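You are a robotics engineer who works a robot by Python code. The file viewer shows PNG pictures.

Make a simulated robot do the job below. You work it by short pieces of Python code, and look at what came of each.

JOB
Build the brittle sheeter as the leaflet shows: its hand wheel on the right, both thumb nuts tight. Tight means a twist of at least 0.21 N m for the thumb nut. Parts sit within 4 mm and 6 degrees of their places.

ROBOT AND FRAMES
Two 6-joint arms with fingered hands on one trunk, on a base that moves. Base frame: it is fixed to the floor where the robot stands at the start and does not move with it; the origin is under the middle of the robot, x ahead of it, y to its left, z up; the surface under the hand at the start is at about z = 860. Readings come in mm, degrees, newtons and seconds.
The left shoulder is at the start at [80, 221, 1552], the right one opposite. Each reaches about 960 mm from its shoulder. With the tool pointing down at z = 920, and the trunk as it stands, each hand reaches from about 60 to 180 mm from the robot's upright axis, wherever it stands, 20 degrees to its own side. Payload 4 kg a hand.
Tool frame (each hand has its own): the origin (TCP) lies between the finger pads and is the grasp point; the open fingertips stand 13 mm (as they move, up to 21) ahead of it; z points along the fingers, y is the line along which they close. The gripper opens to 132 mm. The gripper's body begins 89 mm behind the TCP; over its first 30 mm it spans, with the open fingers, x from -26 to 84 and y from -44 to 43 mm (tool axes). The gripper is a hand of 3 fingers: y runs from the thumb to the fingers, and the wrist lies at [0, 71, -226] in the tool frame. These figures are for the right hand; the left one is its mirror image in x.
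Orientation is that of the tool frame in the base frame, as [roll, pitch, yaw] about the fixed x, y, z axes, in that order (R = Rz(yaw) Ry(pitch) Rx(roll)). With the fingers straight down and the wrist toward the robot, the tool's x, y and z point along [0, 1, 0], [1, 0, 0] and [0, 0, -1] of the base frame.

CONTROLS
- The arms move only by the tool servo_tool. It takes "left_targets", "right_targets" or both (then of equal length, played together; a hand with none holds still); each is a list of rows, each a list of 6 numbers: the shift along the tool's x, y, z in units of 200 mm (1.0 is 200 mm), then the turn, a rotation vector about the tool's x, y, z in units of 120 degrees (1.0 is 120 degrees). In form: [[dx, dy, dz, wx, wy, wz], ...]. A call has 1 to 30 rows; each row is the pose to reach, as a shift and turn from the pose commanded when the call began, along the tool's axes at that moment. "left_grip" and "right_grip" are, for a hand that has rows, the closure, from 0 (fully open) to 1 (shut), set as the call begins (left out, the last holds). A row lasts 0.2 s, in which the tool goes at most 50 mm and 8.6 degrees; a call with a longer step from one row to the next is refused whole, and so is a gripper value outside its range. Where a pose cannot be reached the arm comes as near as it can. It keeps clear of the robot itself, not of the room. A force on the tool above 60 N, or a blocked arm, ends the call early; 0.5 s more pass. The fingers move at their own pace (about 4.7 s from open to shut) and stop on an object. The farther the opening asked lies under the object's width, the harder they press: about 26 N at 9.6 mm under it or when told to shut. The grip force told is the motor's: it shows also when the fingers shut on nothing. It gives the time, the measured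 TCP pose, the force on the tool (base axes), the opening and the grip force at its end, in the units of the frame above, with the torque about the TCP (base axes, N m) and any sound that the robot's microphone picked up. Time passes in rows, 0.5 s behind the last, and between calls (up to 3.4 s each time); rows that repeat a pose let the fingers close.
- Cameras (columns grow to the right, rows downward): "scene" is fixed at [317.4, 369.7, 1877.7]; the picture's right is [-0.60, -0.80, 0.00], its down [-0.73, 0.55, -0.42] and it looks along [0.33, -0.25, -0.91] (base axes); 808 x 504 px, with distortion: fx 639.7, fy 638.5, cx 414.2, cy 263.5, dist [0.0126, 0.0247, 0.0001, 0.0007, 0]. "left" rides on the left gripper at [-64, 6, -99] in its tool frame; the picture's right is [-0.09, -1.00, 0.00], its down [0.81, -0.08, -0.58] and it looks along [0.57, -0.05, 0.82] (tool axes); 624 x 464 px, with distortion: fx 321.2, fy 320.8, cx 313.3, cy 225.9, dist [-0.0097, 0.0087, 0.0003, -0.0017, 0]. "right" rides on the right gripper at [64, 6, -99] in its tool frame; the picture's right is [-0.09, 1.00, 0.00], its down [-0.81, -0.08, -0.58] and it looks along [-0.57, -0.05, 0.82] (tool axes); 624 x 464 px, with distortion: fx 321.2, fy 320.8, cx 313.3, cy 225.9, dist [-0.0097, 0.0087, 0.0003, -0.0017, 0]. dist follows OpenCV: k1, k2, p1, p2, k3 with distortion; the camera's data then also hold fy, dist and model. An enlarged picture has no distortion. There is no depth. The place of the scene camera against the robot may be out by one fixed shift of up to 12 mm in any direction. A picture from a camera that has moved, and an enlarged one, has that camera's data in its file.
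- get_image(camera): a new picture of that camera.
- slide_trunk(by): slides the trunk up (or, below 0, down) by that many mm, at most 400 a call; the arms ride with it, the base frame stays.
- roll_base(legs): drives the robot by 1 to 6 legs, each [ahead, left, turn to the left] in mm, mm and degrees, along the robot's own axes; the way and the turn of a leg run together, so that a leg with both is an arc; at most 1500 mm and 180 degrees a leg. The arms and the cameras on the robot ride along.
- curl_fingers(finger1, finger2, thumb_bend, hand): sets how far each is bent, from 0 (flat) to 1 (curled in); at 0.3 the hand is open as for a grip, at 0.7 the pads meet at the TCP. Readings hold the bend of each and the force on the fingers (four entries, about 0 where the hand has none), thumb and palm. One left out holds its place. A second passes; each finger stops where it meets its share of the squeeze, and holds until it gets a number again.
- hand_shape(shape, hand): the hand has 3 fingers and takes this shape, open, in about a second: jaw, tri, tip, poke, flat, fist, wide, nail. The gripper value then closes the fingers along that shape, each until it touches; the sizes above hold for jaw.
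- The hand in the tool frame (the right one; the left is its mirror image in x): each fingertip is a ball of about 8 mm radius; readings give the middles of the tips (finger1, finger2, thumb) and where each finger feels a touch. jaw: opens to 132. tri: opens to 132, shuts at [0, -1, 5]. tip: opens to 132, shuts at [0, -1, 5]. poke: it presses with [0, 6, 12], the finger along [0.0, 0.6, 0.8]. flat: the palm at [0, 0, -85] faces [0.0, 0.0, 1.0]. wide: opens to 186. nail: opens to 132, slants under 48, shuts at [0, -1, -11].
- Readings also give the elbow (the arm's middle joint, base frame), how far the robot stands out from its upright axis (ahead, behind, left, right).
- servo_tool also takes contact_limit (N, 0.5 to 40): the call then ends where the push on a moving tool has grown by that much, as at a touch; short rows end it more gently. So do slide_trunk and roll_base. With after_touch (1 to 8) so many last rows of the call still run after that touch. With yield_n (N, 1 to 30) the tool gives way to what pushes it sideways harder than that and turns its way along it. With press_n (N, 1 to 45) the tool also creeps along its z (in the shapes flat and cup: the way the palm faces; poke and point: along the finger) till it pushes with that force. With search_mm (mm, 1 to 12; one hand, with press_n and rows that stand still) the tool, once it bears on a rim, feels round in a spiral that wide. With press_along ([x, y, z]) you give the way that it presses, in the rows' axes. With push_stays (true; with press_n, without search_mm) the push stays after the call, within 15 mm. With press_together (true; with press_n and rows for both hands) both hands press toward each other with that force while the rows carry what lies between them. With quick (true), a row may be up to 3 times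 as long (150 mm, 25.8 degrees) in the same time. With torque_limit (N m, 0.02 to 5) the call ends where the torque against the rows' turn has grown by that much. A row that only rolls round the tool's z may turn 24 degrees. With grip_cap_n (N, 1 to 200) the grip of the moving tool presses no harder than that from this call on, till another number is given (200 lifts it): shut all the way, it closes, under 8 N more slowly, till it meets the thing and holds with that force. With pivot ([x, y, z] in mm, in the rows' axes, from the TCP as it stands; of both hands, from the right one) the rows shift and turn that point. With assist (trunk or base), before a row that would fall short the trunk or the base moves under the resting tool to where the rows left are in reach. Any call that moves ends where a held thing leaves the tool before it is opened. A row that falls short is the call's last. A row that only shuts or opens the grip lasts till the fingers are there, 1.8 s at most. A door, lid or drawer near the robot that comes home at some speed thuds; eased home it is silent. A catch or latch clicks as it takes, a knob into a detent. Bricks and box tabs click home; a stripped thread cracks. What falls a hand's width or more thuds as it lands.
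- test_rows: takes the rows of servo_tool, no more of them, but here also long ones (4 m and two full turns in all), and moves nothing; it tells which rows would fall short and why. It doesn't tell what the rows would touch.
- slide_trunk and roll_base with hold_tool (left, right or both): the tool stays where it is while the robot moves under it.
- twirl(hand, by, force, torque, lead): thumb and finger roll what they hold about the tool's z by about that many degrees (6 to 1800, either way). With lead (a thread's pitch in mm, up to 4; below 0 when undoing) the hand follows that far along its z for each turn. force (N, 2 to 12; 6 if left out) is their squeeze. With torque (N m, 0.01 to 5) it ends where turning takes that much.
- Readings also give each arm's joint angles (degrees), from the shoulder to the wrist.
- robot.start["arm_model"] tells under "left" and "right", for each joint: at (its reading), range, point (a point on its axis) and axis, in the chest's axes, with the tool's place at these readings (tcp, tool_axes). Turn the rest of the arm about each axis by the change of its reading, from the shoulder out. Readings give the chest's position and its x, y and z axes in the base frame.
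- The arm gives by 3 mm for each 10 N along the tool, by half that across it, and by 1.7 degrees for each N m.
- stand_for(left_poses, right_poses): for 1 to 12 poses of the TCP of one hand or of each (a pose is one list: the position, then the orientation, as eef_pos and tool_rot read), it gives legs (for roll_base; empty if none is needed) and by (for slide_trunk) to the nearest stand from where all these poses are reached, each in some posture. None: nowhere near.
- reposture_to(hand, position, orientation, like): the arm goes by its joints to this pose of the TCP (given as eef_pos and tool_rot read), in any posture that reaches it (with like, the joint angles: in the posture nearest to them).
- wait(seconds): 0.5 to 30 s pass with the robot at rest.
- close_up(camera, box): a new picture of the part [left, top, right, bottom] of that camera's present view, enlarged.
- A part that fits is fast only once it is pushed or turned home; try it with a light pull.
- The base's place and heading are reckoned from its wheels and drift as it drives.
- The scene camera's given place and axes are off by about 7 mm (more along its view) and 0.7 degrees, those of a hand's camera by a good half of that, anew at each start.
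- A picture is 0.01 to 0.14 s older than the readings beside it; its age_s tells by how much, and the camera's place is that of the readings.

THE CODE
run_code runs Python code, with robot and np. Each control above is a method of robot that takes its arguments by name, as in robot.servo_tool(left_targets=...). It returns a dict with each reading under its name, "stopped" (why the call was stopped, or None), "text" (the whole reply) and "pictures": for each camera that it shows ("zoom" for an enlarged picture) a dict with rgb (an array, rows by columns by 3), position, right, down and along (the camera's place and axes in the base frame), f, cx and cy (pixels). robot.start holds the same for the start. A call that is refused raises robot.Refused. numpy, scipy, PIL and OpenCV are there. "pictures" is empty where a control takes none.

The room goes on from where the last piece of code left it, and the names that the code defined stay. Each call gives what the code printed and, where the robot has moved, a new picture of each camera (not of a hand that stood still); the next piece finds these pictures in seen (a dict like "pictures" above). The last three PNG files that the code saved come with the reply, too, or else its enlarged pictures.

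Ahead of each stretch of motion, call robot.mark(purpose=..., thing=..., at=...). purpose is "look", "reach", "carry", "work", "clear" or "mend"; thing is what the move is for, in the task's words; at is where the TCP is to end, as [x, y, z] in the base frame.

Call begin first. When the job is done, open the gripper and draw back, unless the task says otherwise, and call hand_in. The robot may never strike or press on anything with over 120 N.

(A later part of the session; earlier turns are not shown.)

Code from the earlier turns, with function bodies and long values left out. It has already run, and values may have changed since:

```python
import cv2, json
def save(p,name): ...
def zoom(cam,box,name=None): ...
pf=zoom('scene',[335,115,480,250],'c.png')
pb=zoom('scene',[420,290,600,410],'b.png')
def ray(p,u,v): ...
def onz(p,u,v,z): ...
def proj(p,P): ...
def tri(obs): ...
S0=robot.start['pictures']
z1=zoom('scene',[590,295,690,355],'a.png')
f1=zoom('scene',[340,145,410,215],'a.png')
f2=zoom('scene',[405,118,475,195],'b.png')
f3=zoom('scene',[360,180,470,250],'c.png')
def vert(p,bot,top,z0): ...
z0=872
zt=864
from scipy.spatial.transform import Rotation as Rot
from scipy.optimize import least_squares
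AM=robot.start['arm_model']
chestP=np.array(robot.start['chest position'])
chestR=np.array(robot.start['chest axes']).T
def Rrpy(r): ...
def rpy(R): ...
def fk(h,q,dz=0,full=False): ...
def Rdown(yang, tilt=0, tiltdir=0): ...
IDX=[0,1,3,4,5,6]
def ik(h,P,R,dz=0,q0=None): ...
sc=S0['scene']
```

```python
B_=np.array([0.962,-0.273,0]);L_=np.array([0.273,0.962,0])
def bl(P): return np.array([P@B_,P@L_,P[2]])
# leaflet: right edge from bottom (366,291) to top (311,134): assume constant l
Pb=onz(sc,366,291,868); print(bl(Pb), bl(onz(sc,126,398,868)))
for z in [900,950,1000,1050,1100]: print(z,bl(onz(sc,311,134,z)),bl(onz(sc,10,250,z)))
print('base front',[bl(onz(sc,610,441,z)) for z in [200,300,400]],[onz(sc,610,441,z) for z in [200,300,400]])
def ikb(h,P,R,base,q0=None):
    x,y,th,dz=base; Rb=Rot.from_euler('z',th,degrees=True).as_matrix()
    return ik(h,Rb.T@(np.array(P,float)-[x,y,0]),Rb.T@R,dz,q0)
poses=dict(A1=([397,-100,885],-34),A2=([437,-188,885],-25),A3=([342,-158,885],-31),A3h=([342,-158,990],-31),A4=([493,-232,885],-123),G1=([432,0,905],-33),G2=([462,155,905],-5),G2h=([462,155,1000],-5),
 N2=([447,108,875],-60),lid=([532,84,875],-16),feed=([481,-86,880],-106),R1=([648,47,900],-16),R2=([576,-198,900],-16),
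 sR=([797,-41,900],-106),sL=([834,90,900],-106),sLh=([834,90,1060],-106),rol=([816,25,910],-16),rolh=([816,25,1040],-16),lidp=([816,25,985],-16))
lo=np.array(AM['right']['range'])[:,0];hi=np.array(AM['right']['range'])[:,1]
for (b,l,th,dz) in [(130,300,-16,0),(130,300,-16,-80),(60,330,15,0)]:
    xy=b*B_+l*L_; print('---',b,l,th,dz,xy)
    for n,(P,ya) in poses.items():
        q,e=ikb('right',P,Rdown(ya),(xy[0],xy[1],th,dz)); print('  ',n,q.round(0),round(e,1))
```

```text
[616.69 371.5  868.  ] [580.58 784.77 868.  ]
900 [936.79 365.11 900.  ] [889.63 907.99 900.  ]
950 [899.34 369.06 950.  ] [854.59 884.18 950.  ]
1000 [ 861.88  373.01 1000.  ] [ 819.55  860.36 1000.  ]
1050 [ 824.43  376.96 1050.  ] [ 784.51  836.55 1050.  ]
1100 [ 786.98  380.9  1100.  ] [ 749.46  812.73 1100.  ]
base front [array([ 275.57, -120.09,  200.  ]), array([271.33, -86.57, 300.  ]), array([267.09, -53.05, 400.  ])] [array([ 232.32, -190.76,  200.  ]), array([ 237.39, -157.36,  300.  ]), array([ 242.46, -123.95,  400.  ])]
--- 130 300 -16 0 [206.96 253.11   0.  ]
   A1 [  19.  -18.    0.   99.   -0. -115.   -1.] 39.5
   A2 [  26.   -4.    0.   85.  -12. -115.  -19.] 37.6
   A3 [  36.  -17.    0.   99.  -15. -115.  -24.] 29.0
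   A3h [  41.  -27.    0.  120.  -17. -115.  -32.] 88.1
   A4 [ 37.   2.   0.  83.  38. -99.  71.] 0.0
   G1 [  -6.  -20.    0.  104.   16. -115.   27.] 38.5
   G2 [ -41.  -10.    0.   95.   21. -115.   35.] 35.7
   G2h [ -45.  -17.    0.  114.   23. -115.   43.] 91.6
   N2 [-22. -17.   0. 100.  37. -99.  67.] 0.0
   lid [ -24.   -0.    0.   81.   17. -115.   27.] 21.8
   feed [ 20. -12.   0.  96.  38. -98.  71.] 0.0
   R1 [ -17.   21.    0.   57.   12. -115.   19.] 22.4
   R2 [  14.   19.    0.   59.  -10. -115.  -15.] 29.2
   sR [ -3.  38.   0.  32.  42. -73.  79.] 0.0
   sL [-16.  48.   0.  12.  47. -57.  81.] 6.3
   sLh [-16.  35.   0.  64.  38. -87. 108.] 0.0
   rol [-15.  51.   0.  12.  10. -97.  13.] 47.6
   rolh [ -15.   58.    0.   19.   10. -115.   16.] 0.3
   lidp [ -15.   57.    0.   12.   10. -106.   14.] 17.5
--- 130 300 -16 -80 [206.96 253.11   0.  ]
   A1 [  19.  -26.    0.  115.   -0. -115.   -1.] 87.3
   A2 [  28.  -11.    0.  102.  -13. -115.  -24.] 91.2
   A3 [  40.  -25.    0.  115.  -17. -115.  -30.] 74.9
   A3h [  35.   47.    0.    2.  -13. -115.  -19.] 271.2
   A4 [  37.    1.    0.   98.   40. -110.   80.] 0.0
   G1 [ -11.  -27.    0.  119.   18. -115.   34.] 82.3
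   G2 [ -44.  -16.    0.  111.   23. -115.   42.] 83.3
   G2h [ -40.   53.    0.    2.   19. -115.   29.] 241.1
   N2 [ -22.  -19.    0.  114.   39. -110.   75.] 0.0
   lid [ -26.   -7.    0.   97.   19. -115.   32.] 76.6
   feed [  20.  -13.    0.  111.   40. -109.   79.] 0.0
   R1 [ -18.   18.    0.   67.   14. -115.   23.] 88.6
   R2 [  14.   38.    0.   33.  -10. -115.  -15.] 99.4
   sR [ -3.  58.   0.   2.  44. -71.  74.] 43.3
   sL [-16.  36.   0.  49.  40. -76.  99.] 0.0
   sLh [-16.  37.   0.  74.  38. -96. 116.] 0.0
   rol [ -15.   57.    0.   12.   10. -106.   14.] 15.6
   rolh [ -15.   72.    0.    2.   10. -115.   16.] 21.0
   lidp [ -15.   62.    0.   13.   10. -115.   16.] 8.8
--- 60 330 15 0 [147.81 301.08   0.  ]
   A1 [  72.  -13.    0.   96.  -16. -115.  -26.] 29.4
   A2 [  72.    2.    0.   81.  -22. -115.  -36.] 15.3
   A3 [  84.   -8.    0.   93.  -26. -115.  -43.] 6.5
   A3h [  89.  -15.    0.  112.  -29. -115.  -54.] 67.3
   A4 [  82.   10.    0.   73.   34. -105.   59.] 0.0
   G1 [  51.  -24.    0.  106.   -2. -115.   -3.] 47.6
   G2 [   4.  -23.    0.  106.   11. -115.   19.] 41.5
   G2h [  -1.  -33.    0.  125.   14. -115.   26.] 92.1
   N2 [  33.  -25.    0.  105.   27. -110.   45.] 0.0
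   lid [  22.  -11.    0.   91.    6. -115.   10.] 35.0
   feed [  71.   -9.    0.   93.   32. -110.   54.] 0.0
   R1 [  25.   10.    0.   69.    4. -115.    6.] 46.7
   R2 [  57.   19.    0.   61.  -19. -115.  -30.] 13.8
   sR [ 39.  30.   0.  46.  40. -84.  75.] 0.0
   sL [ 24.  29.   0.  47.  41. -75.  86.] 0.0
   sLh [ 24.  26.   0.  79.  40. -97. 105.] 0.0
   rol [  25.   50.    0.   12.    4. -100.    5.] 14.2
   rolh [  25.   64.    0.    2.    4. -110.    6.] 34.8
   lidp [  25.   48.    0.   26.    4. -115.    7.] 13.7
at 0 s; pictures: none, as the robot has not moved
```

```python
import time
def _rod(a,t):
    K=np.array([[0,-a[2],a[1]],[a[2],0,-a[0]],[-a[1],a[0],0]]);return np.eye(3)+np.sin(t)*K+(1-np.cos(t))*K@K
_M={h:dict(ax=[np.array(AM[h]['axis'][i])/np.linalg.norm(AM[h]['axis'][i]) for i in IDX],pt=[np.array(AM[h]['point'][i]) for i in IDX],at=np.array(AM[h]['at'])[IDX],tcp=np.array(AM[h]['tcp']),R=Rot.from_matrix(np.array(AM[h]['tool_axes']).T).as_matrix()) for h in AM}
def fkj(h,x):
    m=_M[h];R=np.eye(3);t=np.zeros(3);A=[];Pp=[]
    for a,p,d in zip(m['ax'],m['pt'],np.radians(x-m['at'])):
        A.append(R@a);Pp.append(R@p+t);Ri=_rod(a,d);t=R@(p-Ri@p)+t;R=R@Ri
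    P=R@m['tcp']+t;A=np.array(A);Pp=np.array(Pp)
    return P,R@m['R'],np.r_[np.cross(A,P-Pp).T,A.T*300],Pp
def ikc(h,P,R,x0,it=40):
    x=np.array(x0,float)
    for k in range(it):
        p,r,J,_=fkj(h,x);e=np.r_[P-p,Rot.from_matrix(R@r.T).as_rotvec()*300]
        if np.linalg.norm(e)<.2:break
        d=np.degrees(J.T@np.linalg.solve(J@J.T+100*np.eye(6),e));x+=d*min(1,15/np.abs(d).max());x[2]=max(x[2],14)
    return x,np.linalg.norm(e)
sh=np.array([74.3,-222,0])
t0=time.time()
for z in [880,990,1060,1160]:
    print('z',z,' cols rel yaw',list(range(0,-181,-20)))
    for rho in [150,250,350,450,550,600,650,700]:
        x=np.array([0,10,80,0,-115,0.]);row=[]
        for ya in range(0,-181,-20):
            x,e=ikc('right',sh+[rho,0,z-1552],Rdown(ya),x)
            row.append('   ---far---  ' if e>1 else '%3d,%4d,%4d%s'%(x[2],x[4],x[5],'*' if (x[4]<-113 or abs(x[5])>170 or x[2]>145) else ' '))
        print(rho,'|'.join(row))
print(time.time()-t0)
lp=S0['left']
print('wall corner',onz(lp,255,262,0),onz(lp,440,372,0),onz(lp,262,225,0),'table left edge',bl(onz(lp,310,237,860)),bl(onz(lp,460,335,860)))
zoom('scene',[480,330,808,504],'a.png');zoom('scene',[0,300,300,504],'b.png')
```

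```text
z 880  cols rel yaw [0, -20, -40, -60, -80, -100, -120, -140, -160, -180]
150 104,-121,   0*|105,-120,  15*|105,-116,  30*|107,-110,  44 |108,-101,  56 |110, -91,  68 |111, -78,  81 |113, -61,  97 |113, -42, 123 |114, -30, 179*
250  92,-124,   0*| 93,-122,  18*| 94,-118,  36*| 96,-110,  51 | 99,-100,  66 |102, -88,  80 |104, -74,  95 |106, -59, 113 |108, -45, 140 |108, -39, 179*
350  75,-122,   0*| 76,-121,  19*| 78,-116,  37*| 81,-108,  54 | 85, -98,  70 | 89, -87,  85 | 92, -73, 101 | 95, -60, 120 | 97, -48, 146 | 98, -43, 179*
450  48,-114,   0*| 49,-113,  18*| 53,-109,  36 | 58,-103,  53 | 64, -94,  69 | 70, -83,  85 | 75, -70, 102 | 79, -58, 122 | 82, -48, 147 | 83, -44, 179*
550    ---far---  |   ---far---  |   ---far---  |   ---far---  |   ---far---  | 38, -73,  79 | 48, -63,  97 | 55, -52, 119 | 60, -43, 146 | 61, -39, 179*
600    ---far---  |   ---far---  |   ---far---  |   ---far---  |   ---far---  |   ---far---  |   ---far---  | 34, -45, 112 | 42, -36, 142 | 44, -33, 179*
650    ---far---  |   ---far---  |   ---far---  |   ---far---  |   ---far---  |   ---far---  |   ---far---  |   ---far---  |   ---far---  |   ---far---  
700    ---far---  |   ---far---  |   ---far---  |   ---far---  |   ---far---  |   ---far---  |   ---far---  |   ---far---  |   ---far---  |   ---far---  
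z 990  cols rel yaw [0, -20, -40, -60, -80, -100, -120, -140, -160, -180]
150 124,-139,   0*|124,-137,  20*|125,-133,  38*|126,-125,  53*|128,-116,  67*|130,-104,  79 |132, -90,  92 |133, -74, 108 |134, -56, 134 |135, -45, 179*
250 111,-142,   0*|112,-140,  24*|113,-134,  45*|115,-125,  63*|118,-115,  78*|121,-102,  92 |124, -88, 106 |126, -74, 124 |127, -62, 148 |128, -56, 179*
350  95,-141,   0*| 96,-139,  25*| 98,-133,  47*|100,-124,  66*|104,-113,  82*|108,-101,  97 |111, -88, 112 |114, -75, 130 |116, -66, 153 |117, -62, 179*
450  73,-135,   0*| 74,-133,  24*| 77,-128,  46*| 81,-119,  64*| 86,-109,  81 | 91, -97,  97 | 95, -85, 114 | 99, -74, 132 |101, -65, 154 |102, -62, 179*
550  35,-120,   0*| 37,-119,  20*| 44,-116,  40*| 51,-110,  59 | 60,-101,  77 | 67, -91,  94 | 74, -80, 111 | 79, -69, 131 | 82, -61, 154 | 83, -58, 179*
600    ---far---  |   ---far---  |   ---far---  |   ---far---  | 38, -93,  71 | 50, -85,  90 | 59, -75, 108 | 65, -65, 129 | 69, -57, 153 | 71, -54, 179*
650    ---far---  |   ---far---  |   ---far---  |   ---far---  |   ---far---  |   ---far---  | 37, -67, 103 | 48, -59, 125 | 53, -51, 150 | 55, -48, 179*
700    ---far---  |   ---far---  |   ---far---  |   ---far---  |   ---far---  |   ---far---  |   ---far---  |   ---far---  | 22, -38, 144 | 28, -36, 179*
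z 1060  cols rel yaw [0, -20, -40, -60, -80, -100, -120, -140, -160, -180]
150 134,-152,   0*|135,-150,  25*|136,-144,  46*|137,-135,  63*|139,-125,  76*|141,-113,  88*|143, -99, 100 |145, -83, 115*|146, -65, 139*|147, -56, 179*
250 121,-155,   0*|122,-152,  31*|123,-145,  55*|125,-135,  73*|128,-124,  87*|131,-111, 100 |134, -98, 114 |137, -85, 131 |138, -73, 152 |139, -69, 179*
350 104,-153,   0*|105,-150,  31*|107,-142,  57*|110,-133,  75*|113,-121,  91*|117,-109, 105 |121, -97, 120 |124, -86, 136 |126, -77, 156 |127, -74, 179*
450  83,-146,   0*| 84,-144,  29*| 87,-137,  53*| 91,-128,  73*| 95,-117,  89*|100,-106, 105 |105, -94, 120 |108, -84, 138 |111, -77, 157 |112, -74, 179*
550  53,-134,   0*| 54,-132,  24*| 58,-127,  47*| 64,-120,  67*| 71,-110,  84 | 78, -99, 101 | 84, -89, 118 | 89, -79, 136 | 92, -72, 157 | 93, -69, 179*
600    ---far---  | 21,-117,  19*| 34,-117,  41*| 44,-112,  61 | 54,-104,  80 | 63, -94,  98 | 71, -84, 116 | 76, -75, 135 | 80, -68, 156 | 81, -66, 179*
650    ---far---  |   ---far---  |   ---far---  |   ---far---  | 23, -92,  71 | 43, -87,  92 | 54, -78, 112 | 61, -69, 132 | 66, -63, 155 | 67, -60, 179*
700    ---far---  |   ---far---  |   ---far---  |   ---far---  |   ---far---  |   ---far---  | 21, -66, 102 | 39, -61, 127 | 47, -55, 152 | 49, -52, 179*
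z 1160  cols rel yaw [0, -20, -40, -60, -80, -100, -120, -140, -160, -180]
150 147,-173,   0*|147,-168,  58*|148,-159,  79*|150,-150,  90*|153,-140,  99*|155,-128, 106*|158,-115, 115*|160,-100, 128*|162, -85, 148*|162, -77, 179*
250 132,-173,   0*|132,-167,  64*|134,-157,  85*|136,-147,  97*|139,-136, 108*|143,-125, 118*|146,-114, 129*|149,-103, 142*|152, -94, 159*|152, -90, 179*
350 114,-169,   0*|115,-164,  54*|117,-154,  79*|120,-143,  95*|123,-133, 107*|128,-122, 119*|132,-112, 132 |135,-102, 146 |137, -96, 162 |138, -93, 179*
450  93,-161,   0*| 94,-157,  41*| 96,-149,  69*|100,-138,  88*|105,-128, 103*|110,-117, 116*|114,-107, 130 |118, -99, 145 |121, -93, 162 |122, -91, 179*
550  66,-149,   0*| 67,-147,  31*| 70,-140,  57*| 76,-131,  78*| 82,-120,  95*| 88,-110, 111 | 94,-100, 127 | 98, -92, 143 |101, -87, 161 |102, -85, 179*
600  45,-139,   0*| 47,-138,  26*| 52,-133,  51*| 59,-125,  72*| 67,-115,  91*| 75,-105, 108 | 81, -96, 124 | 87, -88, 141 | 90, -82, 160 | 91, -80, 179*
650    ---far---  |   ---far---  |   ---far---  | 33,-115,  64*| 47,-108,  84 | 58, -99, 103 | 67, -90, 121 | 73, -82, 139 | 77, -77, 159 | 78, -75, 179*
700    ---far---  |   ---far---  |   ---far---  |   ---far---  |   ---far---  | 31, -89,  94 | 46, -82, 115 | 56, -75, 136 | 61, -70, 157 | 63, -68, 179*
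0.5607233047485352
wall corner [1581.34 2114.49    0.  ] [ 226.88 2351.57    0.  ] [1494.77 1713.16    0.  ] table left edge [561.53 827.19 860.  ] [356.46 828.25 860.  ]
at 0 s; pictures: a.png, b.png
```

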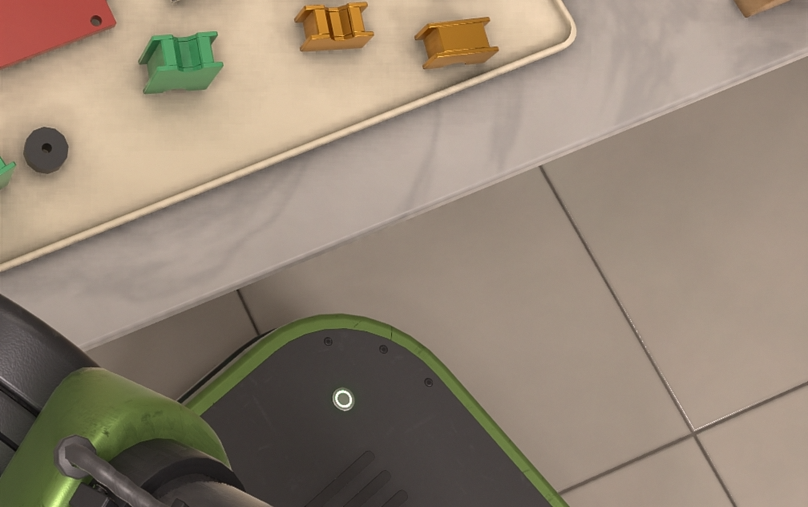

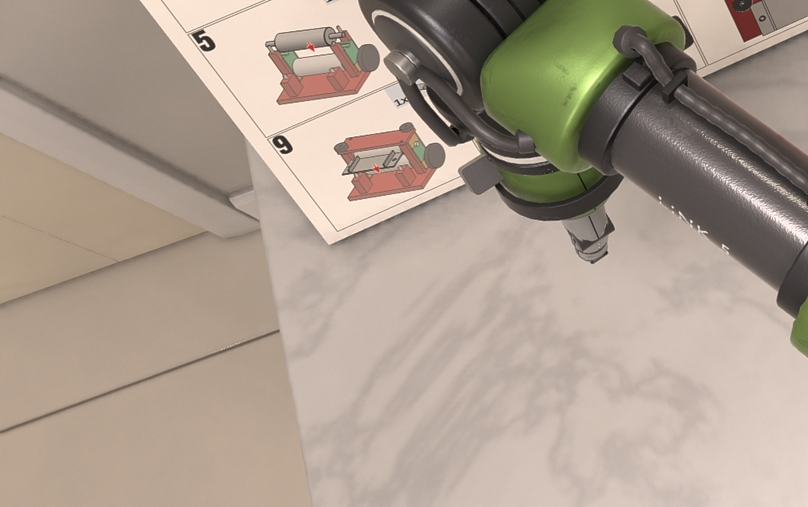

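```python
from scipy.interpolate import RegularGridInterpolator as RGI
rhos=np.arange(100,801,25);zs=np.arange(830,1341,30);yas=np.arange(0,181,10)
T=np.full((len(rhos),len(zs),len(yas)),-30.)
t0=time.time()
for j,z in enumerate(zs):
    for k,ya in enumerate(yas):
        x=np.array([0,-20,110,35*np.sin(np.radians(ya)),-120+ya*.45,ya*.95])
        for i,rho in enumerate(rhos):
            x2,e=ikc('right',sh+[rho,0,z-1552],Rdown(-ya),x,it=25)
            if e<1:
                x=x2;T[i,j,k]=min(x[4]+115,172-abs(x[5]),(x[2]-20)*.6,147-x[2],x[1]+66)
            elif rho>400: break
print(time.time()-t0)
MG=RGI((rhos,zs,yas),T,bounds_error=False,fill_value=-30)
def marg(S,P,ya,dz):
    d=np.array(P[:2])-S;rho=np.hypot(d[:,0],d[:,1]);rel=(ya-np.degrees(np.arctan2(d[:,1],d[:,0]))+180)%360-180
    return MG(np.c_[rho,P[2]-dz,np.abs(rel)]),np.sign(rel)
G=np.array(np.meshgrid([60,90,120],np.arange(-100,601,20),np.arange(-70,71,10),[30,0,-30,-60,-90,-120,-160],indexing='ij')).reshape(4,-1).T.astype(float)
th=np.radians(G[:,2])
SH={h:G[:,:2]+np.c_[75*np.cos(th)-s*221*np.sin(th),75*np.sin(th)+s*221*np.cos(th)] for h,s in [('L',1),('R',-1)]}
sL=(778,315);sR=(778,179);cC=(778,247)
def job(pick,pz,pya,place,zs_,qya,sym=True):
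    best=np.full(len(G),-99.);who=np.empty(len(G),object)
    for h in 'LR':
        for a in (0,180):
            m0,s0=marg(SH[h],(*pick,pz),pya+a,G[:,3])
            for c in ((0,180) if sym else (a,)):
                m=m0.copy()
                for z in zs_:
                    m1,s1=marg(SH[h],(*place,z),qya+c,G[:,3]);m=np.minimum(m,np.where(s1==s0,m1,-30))
                up=m>best;best[up]=m[up];who[up]='%s%d>%d'%(h,pya+a,qya+c)
    return best,who
blk=dict(A1=((409,12),885,-18,(915,1030)),A2=((472,-62),885,-9,(915,1030)),G1=((420,115),905,-17,(950,1055)),G2=((403,272),905,11,(950,1055)),A3=((372,-59),885,-15,(990,1035)),A4=((538,-89),885,-107,(990,1035)))
J={}
for n,(p,pz,ya,zz) in blk.items():
    for s,pl in (('L',sL),('R',sR)): J[n+s]=job(p,pz,ya,pl,zz,90)
J['R1']=job((611,222),900,3,cC,(915,1040),0,False);J['R2']=job((608,-33),900,3,cC,(960,1040),0);J['lid']=job((486,228),880,0,cC,(990,1030),0);J['feed']=job((487,49),885,93,(720,247),(935,1000),90,False)
pair=lambda a,b:np.maximum(np.minimum(J[a+'L'][0],J[b+'R'][0]),np.minimum(J[a+'R'][0],J[b+'L'][0]))
M=np.c_[pair('A1','A2'),pair('G1','G2'),pair('A3','A4'),J['R1'][0],J['R2'][0],J['lid'][0],J['feed'][0]]
for bmax in [60,90,120]:
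    sc_=np.where(G[:,0]<=bmax,M[:,[0,1,2,5]].min(1),-99)
    for i in np.argsort(-sc_)[:5]: print(G[i],M[i].round(0),{k:(v[1][i],int(v[0][i])) for k,v in J.items() if v[0][i]>-5})
```

```text
5.094441652297974
[ 60. 500.  50.  30.] [ 8.  5.  9. 15. 14. 15. 27.] {'A1L': ('R-18>90', 12), 'A1R': ('R-18>90', 12), 'A2L': ('R171>270', 7), 'G1L': ('R163>270', 4), 'G1R': ('R-17>90', 1), 'G2L': ('R11>90', 5), 'G2R': ('R11>90', 5), 'A3L': ('R-15>90', 9), 'A3R': ('R-15>90', 9), 'A4L': ('R73>90', 8), 'A4R': ('R73>90', 8), 'R1': ('R183>180', 14), 'R2': ('R183>180', 13), 'lid': ('R180>180', 15), 'feed': ('R93>90', 27)}
[ 60. 460.  40.  30.] [12.  5. 13.  5.  5.  5. 22.] {'A1L': ('R162>270', 13), 'A1R': ('R-18>90', 5), 'A2L': ('R171>270', 13), 'A2R': ('R-9>90', 12), 'G1L': ('R163>270', 10), 'G1R': ('R163>270', 4), 'G2L': ('R191>270', 10), 'G2R': ('R191>270', 4), 'A3L': ('R-15>90', 13), 'A3R': ('R-15>90', 13), 'A4L': ('R73>90', 15), 'A4R': ('R73>90', 22), 'R1': ('R183>180', 4), 'R2': ('R183>180', 4), 'lid': ('R180>180', 4), 'feed': ('R93>90', 21)}
[ 60. 220. -40.  30.] [12.  5. 13.  5.  5.  5. 22.] {'A1L': ('L162>270', 13), 'A1R': ('L-18>90', 5), 'A2L': ('L171>270', 13), 'A2R': ('L-9>90', 11), 'G1L': ('L163>270', 9), 'G1R': ('L163>270', 4), 'G2L': ('L191>270', 9), 'G2R': ('L191>270', 4), 'A3L': ('L-15>90', 13), 'A3R': ('L-15>90', 13), 'A4L': ('L73>90', 15), 'A4R': ('L73>90', 22), 'R1': ('L183>180', 4), 'R2': ('L183>180', 4), 'lid': ('L180>180', 5), 'feed': ('L93>90', 21)}
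[ 60. 440.  60.  30.] [ 8.  5. 16. 13. 13. 13. 25.] {'A1L': ('R-18>90', 10), 'A1R': ('R-18>90', 10), 'A2L': ('R171>270', 7), 'A2R': ('R-9>90', 3), 'G1L': ('R163>270', 4), 'G1R': ('R-17>90', 0), 'G2L': ('R191>270', 4), 'G2R': ('R11>90', 4), 'A3L': ('R-15>90', 15), 'A3R': ('R-15>90', 15), 'A4L': ('R73>90', 16), 'A4R': ('R73>90', 16), 'R1': ('R183>180', 12), 'R2': ('R183>180', 12), 'lid': ('R180>180', 13), 'feed': ('R93>90', 25)}
[ 60.  20. -40.  30.] [16.  4. 14.  6. -0.  7. 10.] {'A1L': ('L162>270', 15), 'A1R': ('L162>270', 16), 'A2L': ('L171>270', 15), 'A2R': ('L171>270', 16), 'G1L': ('L163>90', 4), 'G1R': ('L163>90', 9), 'G2L': ('L191>90', 4), 'G2R': ('L191>90', 9), 'A3L': ('L165>270', 26), 'A3R': ('L165>270', 16), 'A4L': ('L-107>270', 13), 'A4R': ('L-107>270', 13), 'R1': ('L183>180', 6), 'R2': ('L3>180', 0), 'lid': ('L180>180', 6), 'feed': ('L273>270', 10)}
[ 90. 160.  70.  30.] [12.  6.  9.  6. -1.  6.  6.] {'A1L': ('R162>270', 23), 'A1R': ('R162>270', 12), 'A2L': ('R171>270', 23), 'A2R': ('R171>270', 12), 'G1L': ('R163>270', 5), 'G1R': ('R163>270', 5), 'G2L': ('R11>270', 0), 'G2R': ('R191>90', 5), 'A3L': ('R165>270', 22), 'A3R': ('R165>270', 11), 'A4L': ('R-107>270', 8), 'A4R': ('R-107>270', 8), 'R1': ('R183>180', 6), 'R2': ('R3>180', -1), 'lid': ('R180>180', 6), 'feed': ('R273>270', 5)}
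[ 90. 160. -70.  30.] [12.  6.  9.  5. -0.  5.  5.] {'A1L': ('L162>270', 22), 'A1R': ('L162>270', 11), 'A2L': ('L171>270', 22), 'A2R': ('L171>270', 11), 'G1L': ('L163>270', 17), 'G1R': ('L163>270', 8), 'G2L': ('L11>270', 0), 'G2R': ('L191>90', 6), 'A3L': ('L165>270', 21), 'A3R': ('L165>270', 10), 'A4L': ('L-107>270', 8), 'A4R': ('L73>90', 8), 'R1': ('L183>180', 4), 'R2': ('L3>180', 0), 'lid': ('L180>180', 4), 'feed': ('L93>90', 5)}
[ 90. 120. -60.  30.] [12.  7.  9.  5. -0.  5.  6.] {'A1L': ('L162>270', 22), 'A1R': ('L162>270', 11), 'A2L': ('L171>270', 22), 'A2R': ('L171>270', 11), 'G1L': ('L163>270', 16), 'G1R': ('L163>270', 8), 'G2L': ('L11>270', 0), 'G2R': ('L191>90', 6), 'A3L': ('L165>270', 21), 'A3R': ('L165>270', 11), 'A4L': ('L-107>270', 8), 'A4R': ('L73>90', 9), 'R1': ('L183>180', 4), 'R2': ('L3>180', 0), 'lid': ('L180>180', 4), 'feed': ('L93>90', 5)}
[ 60. 500.  50.  30.] [ 8.  5.  9. 15. 14. 15. 27.] {'A1L': ('R-18>90', 12), 'A1R': ('R-18>90', 12), 'A2L': ('R171>270', 7), 'G1L': ('R163>270', 4), 'G1R': ('R-17>90', 1), 'G2L': ('R11>90', 5), 'G2R': ('R11>90', 5), 'A3L': ('R-15>90', 9), 'A3R': ('R-15>90', 9), 'A4L': ('R73>90', 8), 'A4R': ('R73>90', 8), 'R1': ('R183>180', 14), 'R2': ('R183>180', 13), 'lid': ('R180>180', 15), 'feed': ('R93>90', 27)}
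[ 60. 460.  40.  30.] [12.  5. 13.  5.  5.  5. 22.] {'A1L': ('R162>270', 13), 'A1R': ('R-18>90', 5), 'A2L': ('R171>270', 13), 'A2R': ('R-9>90', 12), 'G1L': ('R163>270', 10), 'G1R': ('R163>270', 4), 'G2L': ('R191>270', 10), 'G2R': ('R191>270', 4), 'A3L': ('R-15>90', 13), 'A3R': ('R-15>90', 13), 'A4L': ('R73>90', 15), 'A4R': ('R73>90', 22), 'R1': ('R183>180', 4), 'R2': ('R183>180', 4), 'lid': ('R180>180', 4), 'feed': ('R93>90', 21)}
[120. 420.  70.  30.] [ 6.  6. 16. 18. 18. 19. 22.] {'A1L': ('R-18>90', 14), 'A1R': ('R-18>90', 14), 'A2L': ('R-9>90', 6), 'A2R': ('R-9>90', 6), 'G1L': ('R-17>90', 6), 'G1R': ('R-17>90', 6), 'G2L': ('R11>90', 14), 'G2R': ('R11>90', 14), 'A3L': ('R-15>90', 16), 'A3R': ('R-15>90', 16), 'A4L': ('R73>90', 16), 'A4R': ('R73>90', 19), 'R1': ('R183>180', 18), 'R2': ('R183>180', 18), 'lid': ('R180>180', 18), 'feed': ('R93>90', 22)}
[120. 280.  40.  30.] [12.  6.  9.  5. -1.  6.  6.] {'A1L': ('R162>270', 23), 'A1R': ('R162>270', 12), 'A2L': ('R171>270', 23), 'A2R': ('R171>270', 12), 'G1L': ('R163>270', 9), 'G1R': ('R163>270', 9), 'G2L': ('R11>270', 0), 'G2R': ('R191>90', 6), 'A3L': ('R165>270', 22), 'A3R': ('R165>270', 11), 'A4L': ('R-107>270', 8), 'A4R': ('R-107>270', 8), 'R1': ('R183>180', 5), 'R2': ('R3>180', 0), 'lid': ('R180>180', 5), 'feed': ('R273>270', 5)}
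[ 90. 160.  70.  30.] [12.  6.  9.  6. -1.  6.  6.] {'A1L': ('R162>270', 23), 'A1R': ('R162>270', 12), 'A2L': ('R171>270', 23), 'A2R': ('R171>270', 12), 'G1L': ('R163>270', 5), 'G1R': ('R163>270', 5), 'G2L': ('R11>270', 0), 'G2R': ('R191>90', 5), 'A3L': ('R165>270', 22), 'A3R': ('R165>270', 11), 'A4L': ('R-107>270', 8), 'A4R': ('R-107>270', 8), 'R1': ('R183>180', 6), 'R2': ('R3>180', -1), 'lid': ('R180>180', 6), 'feed': ('R273>270', 5)}
[120. 460.  60.  30.] [ 6.  6. 16. 18. 18. 18. 23.] {'A1L': ('R-18>90', 14), 'A1R': ('R-18>90', 14), 'A2L': ('R-9>90', 5), 'A2R': ('R-9>90', 5), 'G1L': ('R-17>90', 5), 'G1R': ('R-17>90', 5), 'G2L': ('R11>90', 14), 'G2R': ('R11>90', 14), 'A3L': ('R-15>90', 16), 'A3R': ('R-15>90', 16), 'A4L': ('R73>90', 16), 'A4R': ('R73>90', 19), 'R1': ('R183>180', 17), 'R2': ('R183>180', 17), 'lid': ('R180>180', 18), 'feed': ('R93>90', 23)}
[120. 400. -70.  30.] [11.  6. 16. 17. 17. 17. 23.] {'A1L': ('L-18>90', 14), 'A1R': ('L-18>90', 14), 'A2L': ('L-9>90', 10), 'A2R': ('L-9>90', 10), 'G1L': ('L-17>90', 5), 'G1R': ('L-17>90', 5), 'G2L': ('L11>90', 13), 'G2R': ('L11>90', 13), 'A3L': ('L-15>90', 15), 'A3R': ('L-15>90', 17), 'A4L': ('L73>90', 15), 'A4R': ('L73>90', 21), 'R1': ('L183>180', 16), 'R2': ('L183>180', 16), 'lid': ('L180>180', 17), 'feed': ('L93>90', 23)}
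at 0 s; pictures: none, as the robot has not moved
```

```python
def W(b,l,z): return b*B_+l*L_+np.array([0,0,z])
TA=-15.85
for P,ya in [(W(778,315,900),-90),(W(930,250,900),-90),(W(900,250,900),0)]:
    r=robot.stand_for(right_poses=[list(P)+list(rpy(Rdown(ya+TA)))]); print(r['text'] if r else r)
a=zoom('left',[500,320,624,464],'a.png'); b=zoom('right',[330,300,520,464],'b.png'); c=zoom('scene',[620,0,808,330],'c.png')
```

```text
legs: [[75.0, 75.0, 0.0], [0.0, 0.0, 30.0]]
by: -400.0
legs: [[75.0, 75.0, 0.0], [0.0, 0.0, 60.0]]
by: -400.0
legs: None
by: None
at 0 s; pictures: scene, a.png, b.png, c.png
```

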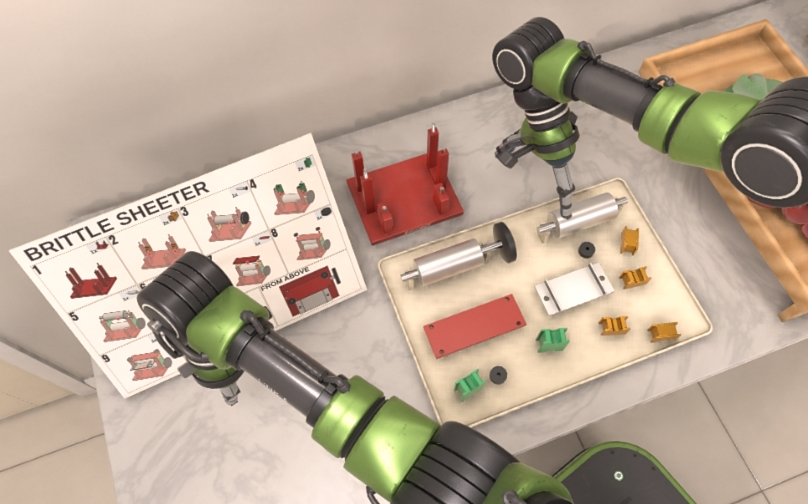

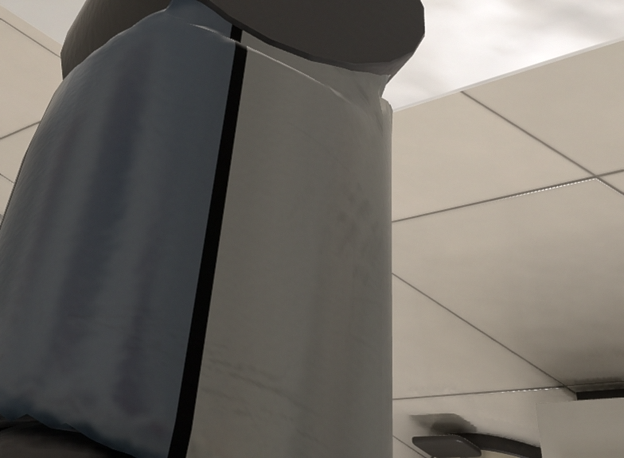

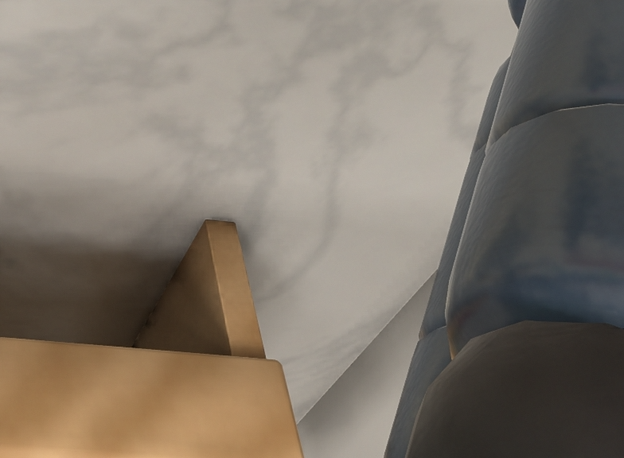

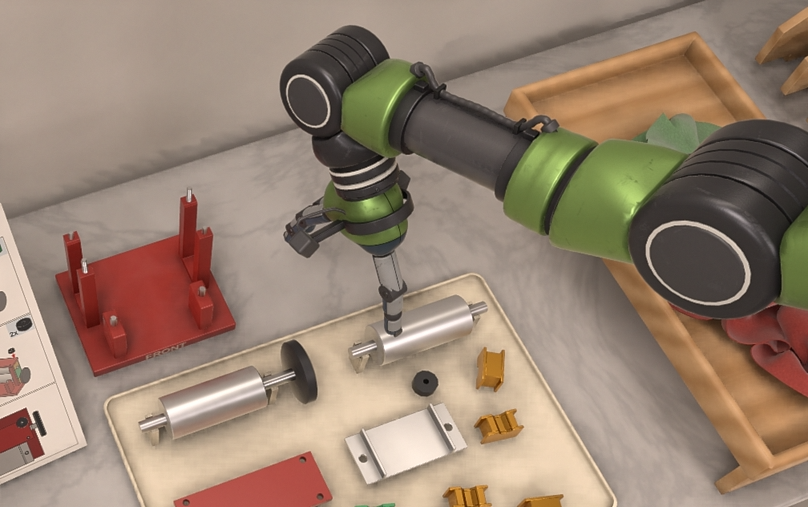

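```python
def sf(ps):
    r=robot.stand_for(right_poses=[list(W(*p[:3]))+list(rpy(Rdown(p[3]+TA))) for p in ps])
    if r['legs']: 
        return r['legs'],r['by'],bl(np.array([r['legs'][0][0],r['legs'][0][1],0]))[:2]
    return r['legs'],r['by']
print(sf([(778,315,915,-90),(778,179,915,-90),(778,315,1050,-90),(778,179,1050,-90),(409,12,885,162),(472,-62,885,171),(420,115,905,163),(372,-59,885,165),(538,-89,885,-107),(486,228,880,180),(778,247,1000,180)]))
for p in [(778,247,990,0),(820,247,990,0),(778,0,990,0),(850,0,990,0),(980,250,1000,-90),(980,0,1000,-90)]: print(p,sf([p]))
```

```text
(None, None)
(778, 247, 990, 0) (None, None)
(820, 247, 990, 0) (None, None)
(778, 0, 990, 0) (None, None)
(850, 0, 990, 0) (None, None)
(980, 250, 1000, -90) (None, None)
(980, 0, 1000, -90) (None, None)
at 0 s; pictures: scene
```

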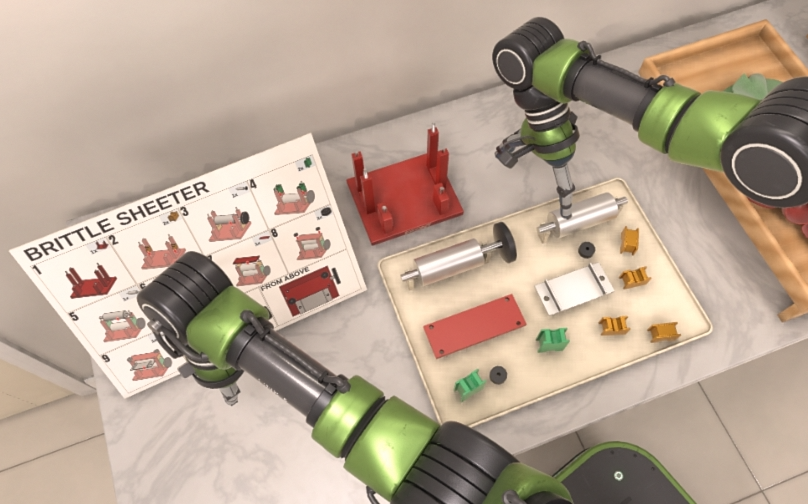

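```python
zb=robot.close_up(camera='scene',box=[480,330,808,504])['pictures']['zoom']
outl=[(185,400),(258,337),(300,319),(340,314),(385,323),(425,348),(470,392),(566,503)]
for z in [150,250,350]:
    O=np.array([onz(zb,u,v,z) for u,v in outl]);print(z,O[:,:2].round(0).tolist())
    for th in [16,30,45,55]:
        d=np.array([np.cos(np.radians(-th)),np.sin(np.radians(-th))]);print('   ',th,(O[:,:2]@d).max().round(0),'visible free to',round(287+83*(860-z)/1018))
def Rt(ya,ly=0,lx=0):
    # table-frame yaw of tool y; ly: lean top toward tool -x ; lx: lean top toward tool -y (thumb side)
    return Rdown(ya+TA)@Rot.from_euler('y',ly,degrees=True).as_matrix()@Rot.from_euler('x',-lx,degrees=True).as_matrix()
def ikw(P,R,stand,x0=None):
    b,l,th,dz=stand;Rb=Rot.from_euler('z',th+TA,degrees=True).as_matrix()
    Pc=Rb.T@(P-W(b,l,0))-[5,0,1549+dz];Rc=Rb.T@R
    if x0 is None:
        az=np.degrees(np.arctan2(Pc[1]+222,Pc[0]-74));rel=(np.degrees(np.arctan2(Rc[1,1],Rc[0,1]))-az+180)%360-180
        x0=[-az,10,80,-35*np.sin(np.radians(rel)),-120+abs(rel)*.45,-rel*.95]
    return ikc('right',Pc,Rc,x0)
ops=dict(A1=(409,12,885,162,0,0),A2=(472,-62,885,171,0,0),sLm=(778,315,915,-90,0,0),sLmh=(778,315,1040,-90,0,0),sRm=(778,179,915,-90,0,0),sRmh=(778,179,1040,-90,0,0),
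R1=(611,222,900,3,0,25),R1h=(611,222,1000,3,0,25),Rp=(778,247,910,0,0,25),Rph=(778,247,1040,0,0,25),R2=(608,-33,900,3,0,25),G1=(420,115,910,163,0,0),G2=(403,272,910,191,0,0),
sLp=(778,315,950,90,0,0),sLph=(778,315,1060,90,0,0),sRp=(778,179,950,90,0,0),sRph=(778,179,1060,90,0,0),A3m=(372,-59,885,165,0,0),A3p=(372,-59,885,-15,0,0),A4m=(538,-89,885,-107,0,0),A4p=(538,-89,885,73,0,0),lid=(486,228,880,180,0,0),lidp=(778,247,1000,180,0,0),feed=(487,49,885,93,0,0),feedp=(720,247,940,90,0,0))
for st in [(40,230,40,0),(45,250,33,0)]:
    print(st)
    for n,o in ops.items():
        x,e=ikw(W(*o[:3]),Rt(*o[3:]),st);print('  ',n,x.round(0),round(e,1))
```

```text
150 [[252.0, -32.0], [253.0, -136.0], [240.0, -184.0], [218.0, -222.0], [183.0, -253.0], [139.0, -269.0], [80.0, -274.0], [-53.0, -273.0]]
    16 281.0 visible free to 345
    30 300.0 visible free to 345
    45 311.0 visible free to 345
    55 312.0 visible free to 345
250 [[255.0, -9.0], [256.0, -107.0], [244.0, -152.0], [224.0, -188.0], [191.0, -217.0], [150.0, -232.0], [94.0, -237.0], [-32.0, -236.0]]
    16 277.0 visible free to 337
    30 288.0 visible free to 337
    45 291.0 visible free to 337
    55 287.0 visible free to 337
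350 [[259.0, 14.0], [260.0, -78.0], [249.0, -120.0], [229.0, -153.0], [198.0, -181.0], [160.0, -195.0], [108.0, -199.0], [-10.0, -199.0]]
    16 272.0 visible free to 329
    30 275.0 visible free to 329
    45 271.0 visible free to 329
    55 262.0 visible free to 329
(40, 230, 40, 0)
   A1 [ 79. -38. 114.  20. -40. 148.] 0.2
   A2 [ 86. -23. 106.  29. -53. 132.] 0.0
   sLm [ 26.  30.  48.  41. -72.  93.] 0.0
   sLmh [ 26.  28.  74.  38. -90. 108.] 0.1
   sRm [ 40.  27.  54.  40. -83.  84.] 0.1
   sRmh [  40.   25.   78.   41. -100.   98.] 0.1
   R1 [  22.   -4.   94.    4. -104.   15.] 0.0
   R1h [  22.   -4.  110.    4. -121.   17.] 0.0
   Rp [ 25.  24.  60.   4. -98.  15.] 0.0
   Rph [  25.   23.   83.    4. -120.   17.] 0.0
   R2 [  64.   -3.   92.   -7. -103.  -28.] 0.0
   G1 [  28.  -41.  119.  -26.  -45. -138.] 0.0
   G2 [ -19.  -32.  115.  -34.  -59. -121.] 0.0
   sLp [ 13.  42.  34. -35. -96. -60.] 0.0
   sLph [  13.   37.   61.  -39. -114.  -74.] 0.0
   sRp [ 26.  29.  57. -39. -96. -76.] 0.0
   sRph [  25.   28.   76.  -42. -110.  -88.] 0.0
   A3m [109. -32. 111.  37. -59. 112.] 0.0
   A3p [  84.  -16.  101.  -21. -120.  -34.] 0.0
   A4m [  85.    1.   85.   36. -104.   65.] 0.0
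   A4p [ 63.  -5.  91. -40. -83. -92.] 0.0
   lid [   6.  -25.  107.  -28.  -50. -134.] 0.1
   lidp [  24.   16.   85.  -12.  -62. -162.] 0.0
   feed [ 38. -21. 104. -40. -85. -87.] 0.0
   feedp [  17.   22.   65.  -37. -103.  -70.] 0.0
(45, 250, 33, 0)
   A1 [ 67. -37. 113.  16. -39. 154.] 0.1
   A2 [ 76. -22. 105.  27. -52. 135.] 0.0
   sLm [ 19.  33.  43.  41. -71.  92.] 0.0
   sLmh [ 19.  30.  70.  38. -89. 107.] 0.1
   sRm [ 33.  29.  50.  40. -82.  83.] 0.2
   sRmh [ 33.  27.  75.  40. -99.  98.] 0.1
   R1 [  15.   -2.   92.    4. -104.   15.] 0.0
   R1h [  15.   -2.  108.    4. -121.   17.] 0.0
   Rp [ 18.  26.  56.   4. -96.  15.] 0.0
   Rph [  18.   25.   80.    4. -119.   17.] 0.0
   R2 [  56.   -1.   91.   -7. -103.  -26.] 0.0
   G1 [  20.  -39.  119.  -26.  -47. -137.] 0.0
   G2 [ -23.  -30.  115.  -32.  -59. -124.] 0.0
   sLp [  6.  47.  23. -35. -91. -57.] 0.1
   sLph [   6.   39.   57.  -38. -112.  -73.] 0.0
   sRp [ 18.  31.  53. -39. -95. -75.] 0.1
   sRph [  18.   30.   73.  -41. -109.  -87.] 0.0
   A3m [ 98. -32. 111.  36. -57. 116.] 0.0
   A3p [  75.  -15.  100.  -20. -120.  -32.] 0.0
   A4m [  76.    2.   84.   36. -103.   67.] 0.0
   A4p [ 55.  -4.  90. -40. -84. -91.] 0.0
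   lid [  -0.  -24.  106.  -27.  -50. -135.] 0.0
   lidp [  17.   18.   82.  -12.  -62. -162.] 0.0
   feed [ 30. -19. 103. -40. -85. -87.] 0.0
   feedp [  10.   25.   62.  -37. -102.  -69.] 0.0
at 0 s; pictures: 040_zoom.png
```

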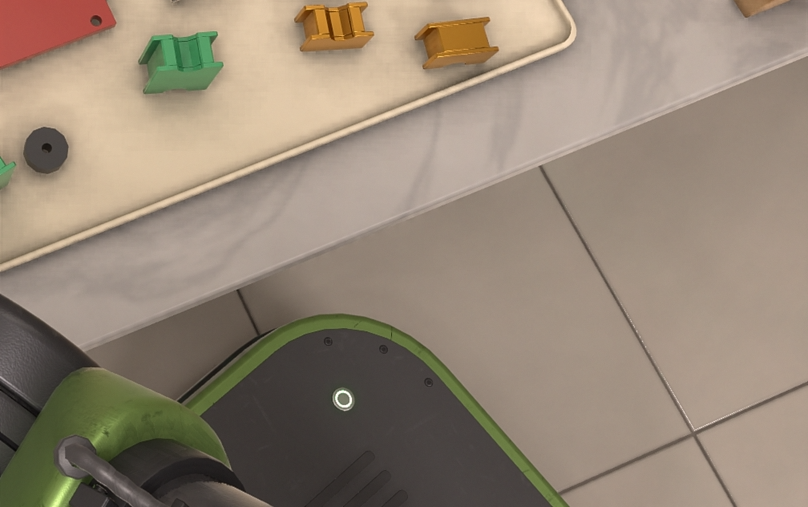

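```python
B_=np.array([np.cos(np.radians(TA)),np.sin(np.radians(TA)),0]);L_=np.array([-B_[1],B_[0],0])
ST={'r':robot.start,'yaw':16.}
def upd(r):
    if 'right_eef_pos' in r: ST['r']=r
    return r
def cur(r=None):
    r=r or ST['r'];return np.array(r['right_eef_pos'],float),Rrpy(r['right_tool_rot'])
def stand():
    r=ST['r'];x,y,h=r['robot x, y, heading'];p=bl(np.array([x,y,0]));return (p[0],p[1],h-TA,r['chest position'][2]-1552.3)
def state(r=None):
    r=r or ST['r'];P,R=cur(r);a=Rot.from_matrix(Rdown(TA).T@R).as_euler('ZYX',degrees=True)
    q=r['right_joint angles'];ref=r['robot x, y, heading'][2]-TA-q[0]-q[6]
    ya=ref+(-a[0]-ref+180)%360-180
    return np.r_[bl(P),ya,a[1],-a[2]]
def pose(s): return W(*s[:3]),Rt(*s[3:])
def plan(wps,v=40,w=7.5,rad=40,s0=None):
    pts=[state() if s0 is None else np.array(s0,float)]+[np.array(list(p)+[0]*(6-len(p)),float) for p in wps]
    D=[pts[0]]
    for i in range(1,len(pts)):
        if i<len(pts)-1:
            r_=rad[i-1] if hasattr(rad,'__len__') else rad
            f0=min(.5,r_/max(1e-6,np.linalg.norm((pts[i]-pts[i-1])[:3])));f1_=min(.5,r_/max(1e-6,np.linalg.norm((pts[i+1]-pts[i])[:3])))
            a=pts[i]+(pts[i-1]-pts[i])*f0;c=pts[i]+(pts[i+1]-pts[i])*f1_;p0=D[-1]
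            D+=[p0+(a-p0)*t for t in np.linspace(0,1,21)[1:]]+[a*(1-t)**2+2*t*(1-t)*pts[i]+c*t*t for t in np.linspace(0,1,13)[1:]]
        else:
            p0=D[-1];D+=[p0+(pts[i]-p0)*t for t in np.linspace(0,1,21)[1:]]
    D=np.array(D);Rs=Rot.from_matrix([Rt(*d[3:]) for d in D])
    c=np.maximum(np.linalg.norm(np.diff(D[:,:3],axis=0),axis=1)/v,np.degrees((Rs[1:]*Rs[:-1].inv()).magnitude())/w)+1e-9
    C=np.r_[0,np.cumsum(c)];n=max(1,int(np.ceil(C[-1])))
    while True:
        k=np.arange(n);sp=np.minimum(1,np.minimum(k+1,n-k)/2.5)
        if sp.sum()>=C[-1]:break
        n+=1
    u=np.cumsum(sp)/sp.sum()*C[-1]
    return np.array([np.interp(u,C,D[:,j]) for j in range(6)]).T
def rows_of(S):
    P0,R0=cur();out=[]
    for s in S:
        P,R=pose(s);out.append([float(x) for x in np.r_[R0.T@(P-P0)/200,np.degrees(Rot.from_matrix(R0.T@R).as_rotvec())/120]])
    return out
def check(S,x=None,verbose=False):
    x=np.array(ST['r']['right_joint angles'])[IDX] if x is None else x;X=[];E=[]
    for s in S:
        x,e=ikw(*pose(s),stand(),x);X.append(x.copy());E.append(e)
    X=np.array(X)
    if verbose: print(np.c_[S,X].round(0))
    print('rows',len(S),'jmin',X.min(0).round(0),'jmax',X.max(0).round(0),'err',round(max(E),1))
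    return X,max(E)
def rep(r):
    print('t',r['clock'],'stop:',r['stopped'],'| s',state(r).round(2),'F',bl(np.array(r['right_ft_force'])).round(1),'M',r['right_moment'],'open',r['right_opening'],'grip',r['right_grip_force'],'ff',r['right_finger forces'],'q',r['right_joint angles'],'chest',r['chest position'][2])
    ex={k:v for k,v in r.items() if k not in robot.start}
    if ex: print('   ',ex)
def go(wps,v=40,w=7.5,rad=40,grip=None,hold=0,test=True,**kw):
    S=plan(wps,v,w,rad);S=np.r_[S,np.repeat(S[-1:],hold,0)]
    nch=int(np.ceil(len(S)/30))
    for ch in np.array_split(S,nch):
        rows=rows_of(ch);a=dict(kw)
        if grip is not None: a['right_grip']=float(grip)
        r=upd(robot.servo_tool(right_targets=rows,**a));rep(r)
        if r['stopped']: break
    return r
def mark(p,t,s): robot.mark(purpose=p,thing=t,at=[float(x) for x in W(*s[:3])])
print(state())
wp=[(620,40,990,-45,0,6),(520,20,1030,-135,0,0)]
S=plan(wp);check(S,verbose=True)
print(robot.test_rows(right_targets=rows_of(S))['text'])
```

```text
[645.32  49.85 985.6   15.85   0.    -0.1 ]
[[ 644.   49.  986.   13.    0.    0.   -8.   48.   29.    8. -116.   12.]
 [ 642.   48.  986.    7.    0.    1.   -8.   45.   35.   12. -117.   19.]
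 [ 639.   47.  987.   -0.    0.    2.   -7.   42.   41.   16. -118.   27.]
 [ 636.   46.  987.   -8.    0.    2.   -7.   39.   46.   20. -117.   35.]
 [ 632.   45.  988.  -15.    0.    3.   -6.   36.   51.   24. -116.   42.]
 [ 629.   44.  989.  -23.    0.    4.   -6.   34.   56.   27. -115.   50.]
 [ 625.   42.  990.  -30.    0.    4.   -6.   31.   60.   30. -113.   58.]
 [ 620.   41.  991.  -37.    0.    4.   -5.   29.   64.   32. -110.   65.]
 [ 615.   40.  993.  -45.    0.    5.   -5.   27.   68.   34. -108.   73.]
 [ 609.   38.  995.  -52.    0.    5.   -5.   25.   72.   35. -105.   80.]
 [ 602.   37.  997.  -60.    0.    5.   -5.   22.   76.   36. -102.   87.]
 [ 595.   35. 1000.  -67.    0.    4.   -5.   20.   79.   36.  -99.   94.]
 [ 587.   33. 1003.  -74.    0.    4.   -5.   18.   83.   36.  -96.  101.]
 [ 579.   32. 1006.  -82.    0.    4.   -5.   15.   87.   35.  -93.  107.]
 [ 571.   30. 1010.  -89.    0.    3.   -5.   13.   91.   34.  -90.  114.]
 [ 563.   29. 1013.  -97.    0.    3.   -5.   10.   95.   33.  -86.  121.]
 [ 555.   27. 1016. -104.    0.    2.   -6.    8.   98.   30.  -83.  128.]
 [ 546.   25. 1019. -111.    0.    2.   -7.    6.  101.   27.  -80.  136.]
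 [ 538.   24. 1023. -119.    0.    1.   -8.    4.  105.   23.  -77.  143.]
 [ 530.   22. 1026. -126.    0.    1.   -9.    2.  107.   19.  -74.  151.]
 [ 523.   21. 1029. -132.    0.    0.  -10.   -0.  110.   15.  -73.  158.]
 [ 520.   20. 1030. -135.    0.    0.  -10.   -1.  111.   12.  -72.  162.]]
rows 22 jmin [ -10.   -1.   29.    8. -118.   12.] jmax [ -5.  48. 111.  36. -72. 162.] err 0.0
right hand would fall short: row 2, 3, 4, 5, 6, 7 (row 2: joint 5 at its end (1 is at the shoulder); short by 4.0 mm and 6.0 degrees; another posture of the arm reaches the last pose; with assist the robot looks for a place from which the rows are in reach)
right fingertips at the last pose, as now bent (base frame): [[445.0, -170.0, 1026.0], [433.0, -149.0, 1026.0], [569.0, -87.0, 1028.0]]
at 0 s; pictures: scene
```

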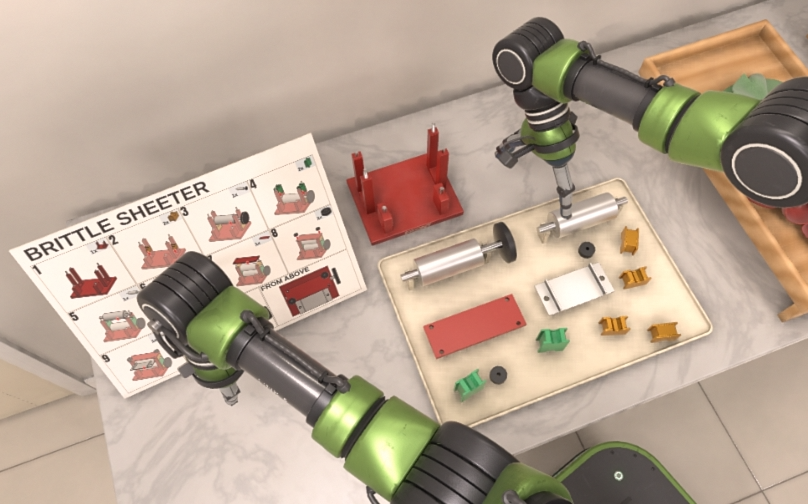

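```python
def mosaic(cam,n=4,box=None):
    Wd,H,f=(808,504,639.7) if cam=='scene' else (624,464,321.2)
    box=box or [0,0,Wd,H];w,h=Wd/n,H/n
    nx=max(1,int(np.ceil((box[2]-box[0]-w)/(w*.85)))+1);ny=max(1,int(np.ceil((box[3]-box[1]-h)/(h*.85)))+1)
    cx,cy=(414.2,263.5) if cam=='scene' else (313.3,225.9)
    F=f*n;CX=(cx-box[0])*n;CY=(cy-box[1])*n;sz=(int((box[2]-box[0])*n),int((box[3]-box[1])*n))
    acc=np.zeros((sz[1],sz[0],3),np.float32);wt=np.zeros((sz[1],sz[0]),np.float32)
    for x in np.linspace(box[0],box[2]-w,nx):
        for y in np.linspace(box[1],box[3]-h,ny):
            p=zoom(cam,[max(0,x),max(0,y),x+w,y+h]);s=F/p['f'];A=np.array([[s,0,CX-s*p['cx']],[0,s,CY-s*p['cy']]])
            hh,ww=p['rgb'].shape[:2];m=np.minimum.outer(np.minimum(np.arange(hh)+1,hh-np.arange(hh)),np.minimum(np.arange(ww)+1,ww-np.arange(ww))).clip(0,40).astype(np.float32)
            mm=cv2.warpAffine(m,A,sz);acc+=cv2.warpAffine(p['rgb'].astype(np.float32),A,sz,flags=cv2.INTER_CUBIC,borderMode=cv2.BORDER_REPLICATE)*mm[...,None];wt+=mm
    out={k:np.array(p[k]) for k in ['position','right','down','along']};out.update(f=F,cx=CX,cy=CY,rgb=(acc/np.maximum(wt,1e-3)[...,None]).clip(0,255).astype(np.uint8),cam=cam,tool=cur())
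    return out
V={}
V['r0']=mosaic('right');V['s0']=mosaic('scene',6,[330,100,730,440])
wp=[(640,48,987,0,0,6),(620,40,992,-45,0,7),(520,20,1030,-135,0,0)]
S=plan(wp);check(S);t=robot.test_rows(right_targets=rows_of(S))['text'];print(t)
if 'fall short' not in t:
    mark('reach','amber bearing block',wp[-1]);r=go(wp,grip=0.45)
    V['r1']=mosaic('right');save(V['r1'],'a.png')
```

```text
rows 22 jmin [ -10.   -1.   32.    8. -118.   12.] jmax [ -5.  46. 111.  35. -72. 162.] err 0.1
right hand would fall short: row 2, 3, 4, 5, 6, 7 (row 2: joint 5 at its end (1 is at the shoulder); short by 4.0 mm and 7.0 degrees; another posture of the arm reaches the last pose; with assist the robot looks for a place from which the rows are in reach)
right fingertips at the last pose, as now bent (base frame): [[445.0, -170.0, 1026.0], [433.0, -149.0, 1026.0], [569.0, -87.0, 1028.0]]
at 0 s; pictures: scene, 085_zoom.png, 086_zoom.png, 087_zoom.png
```

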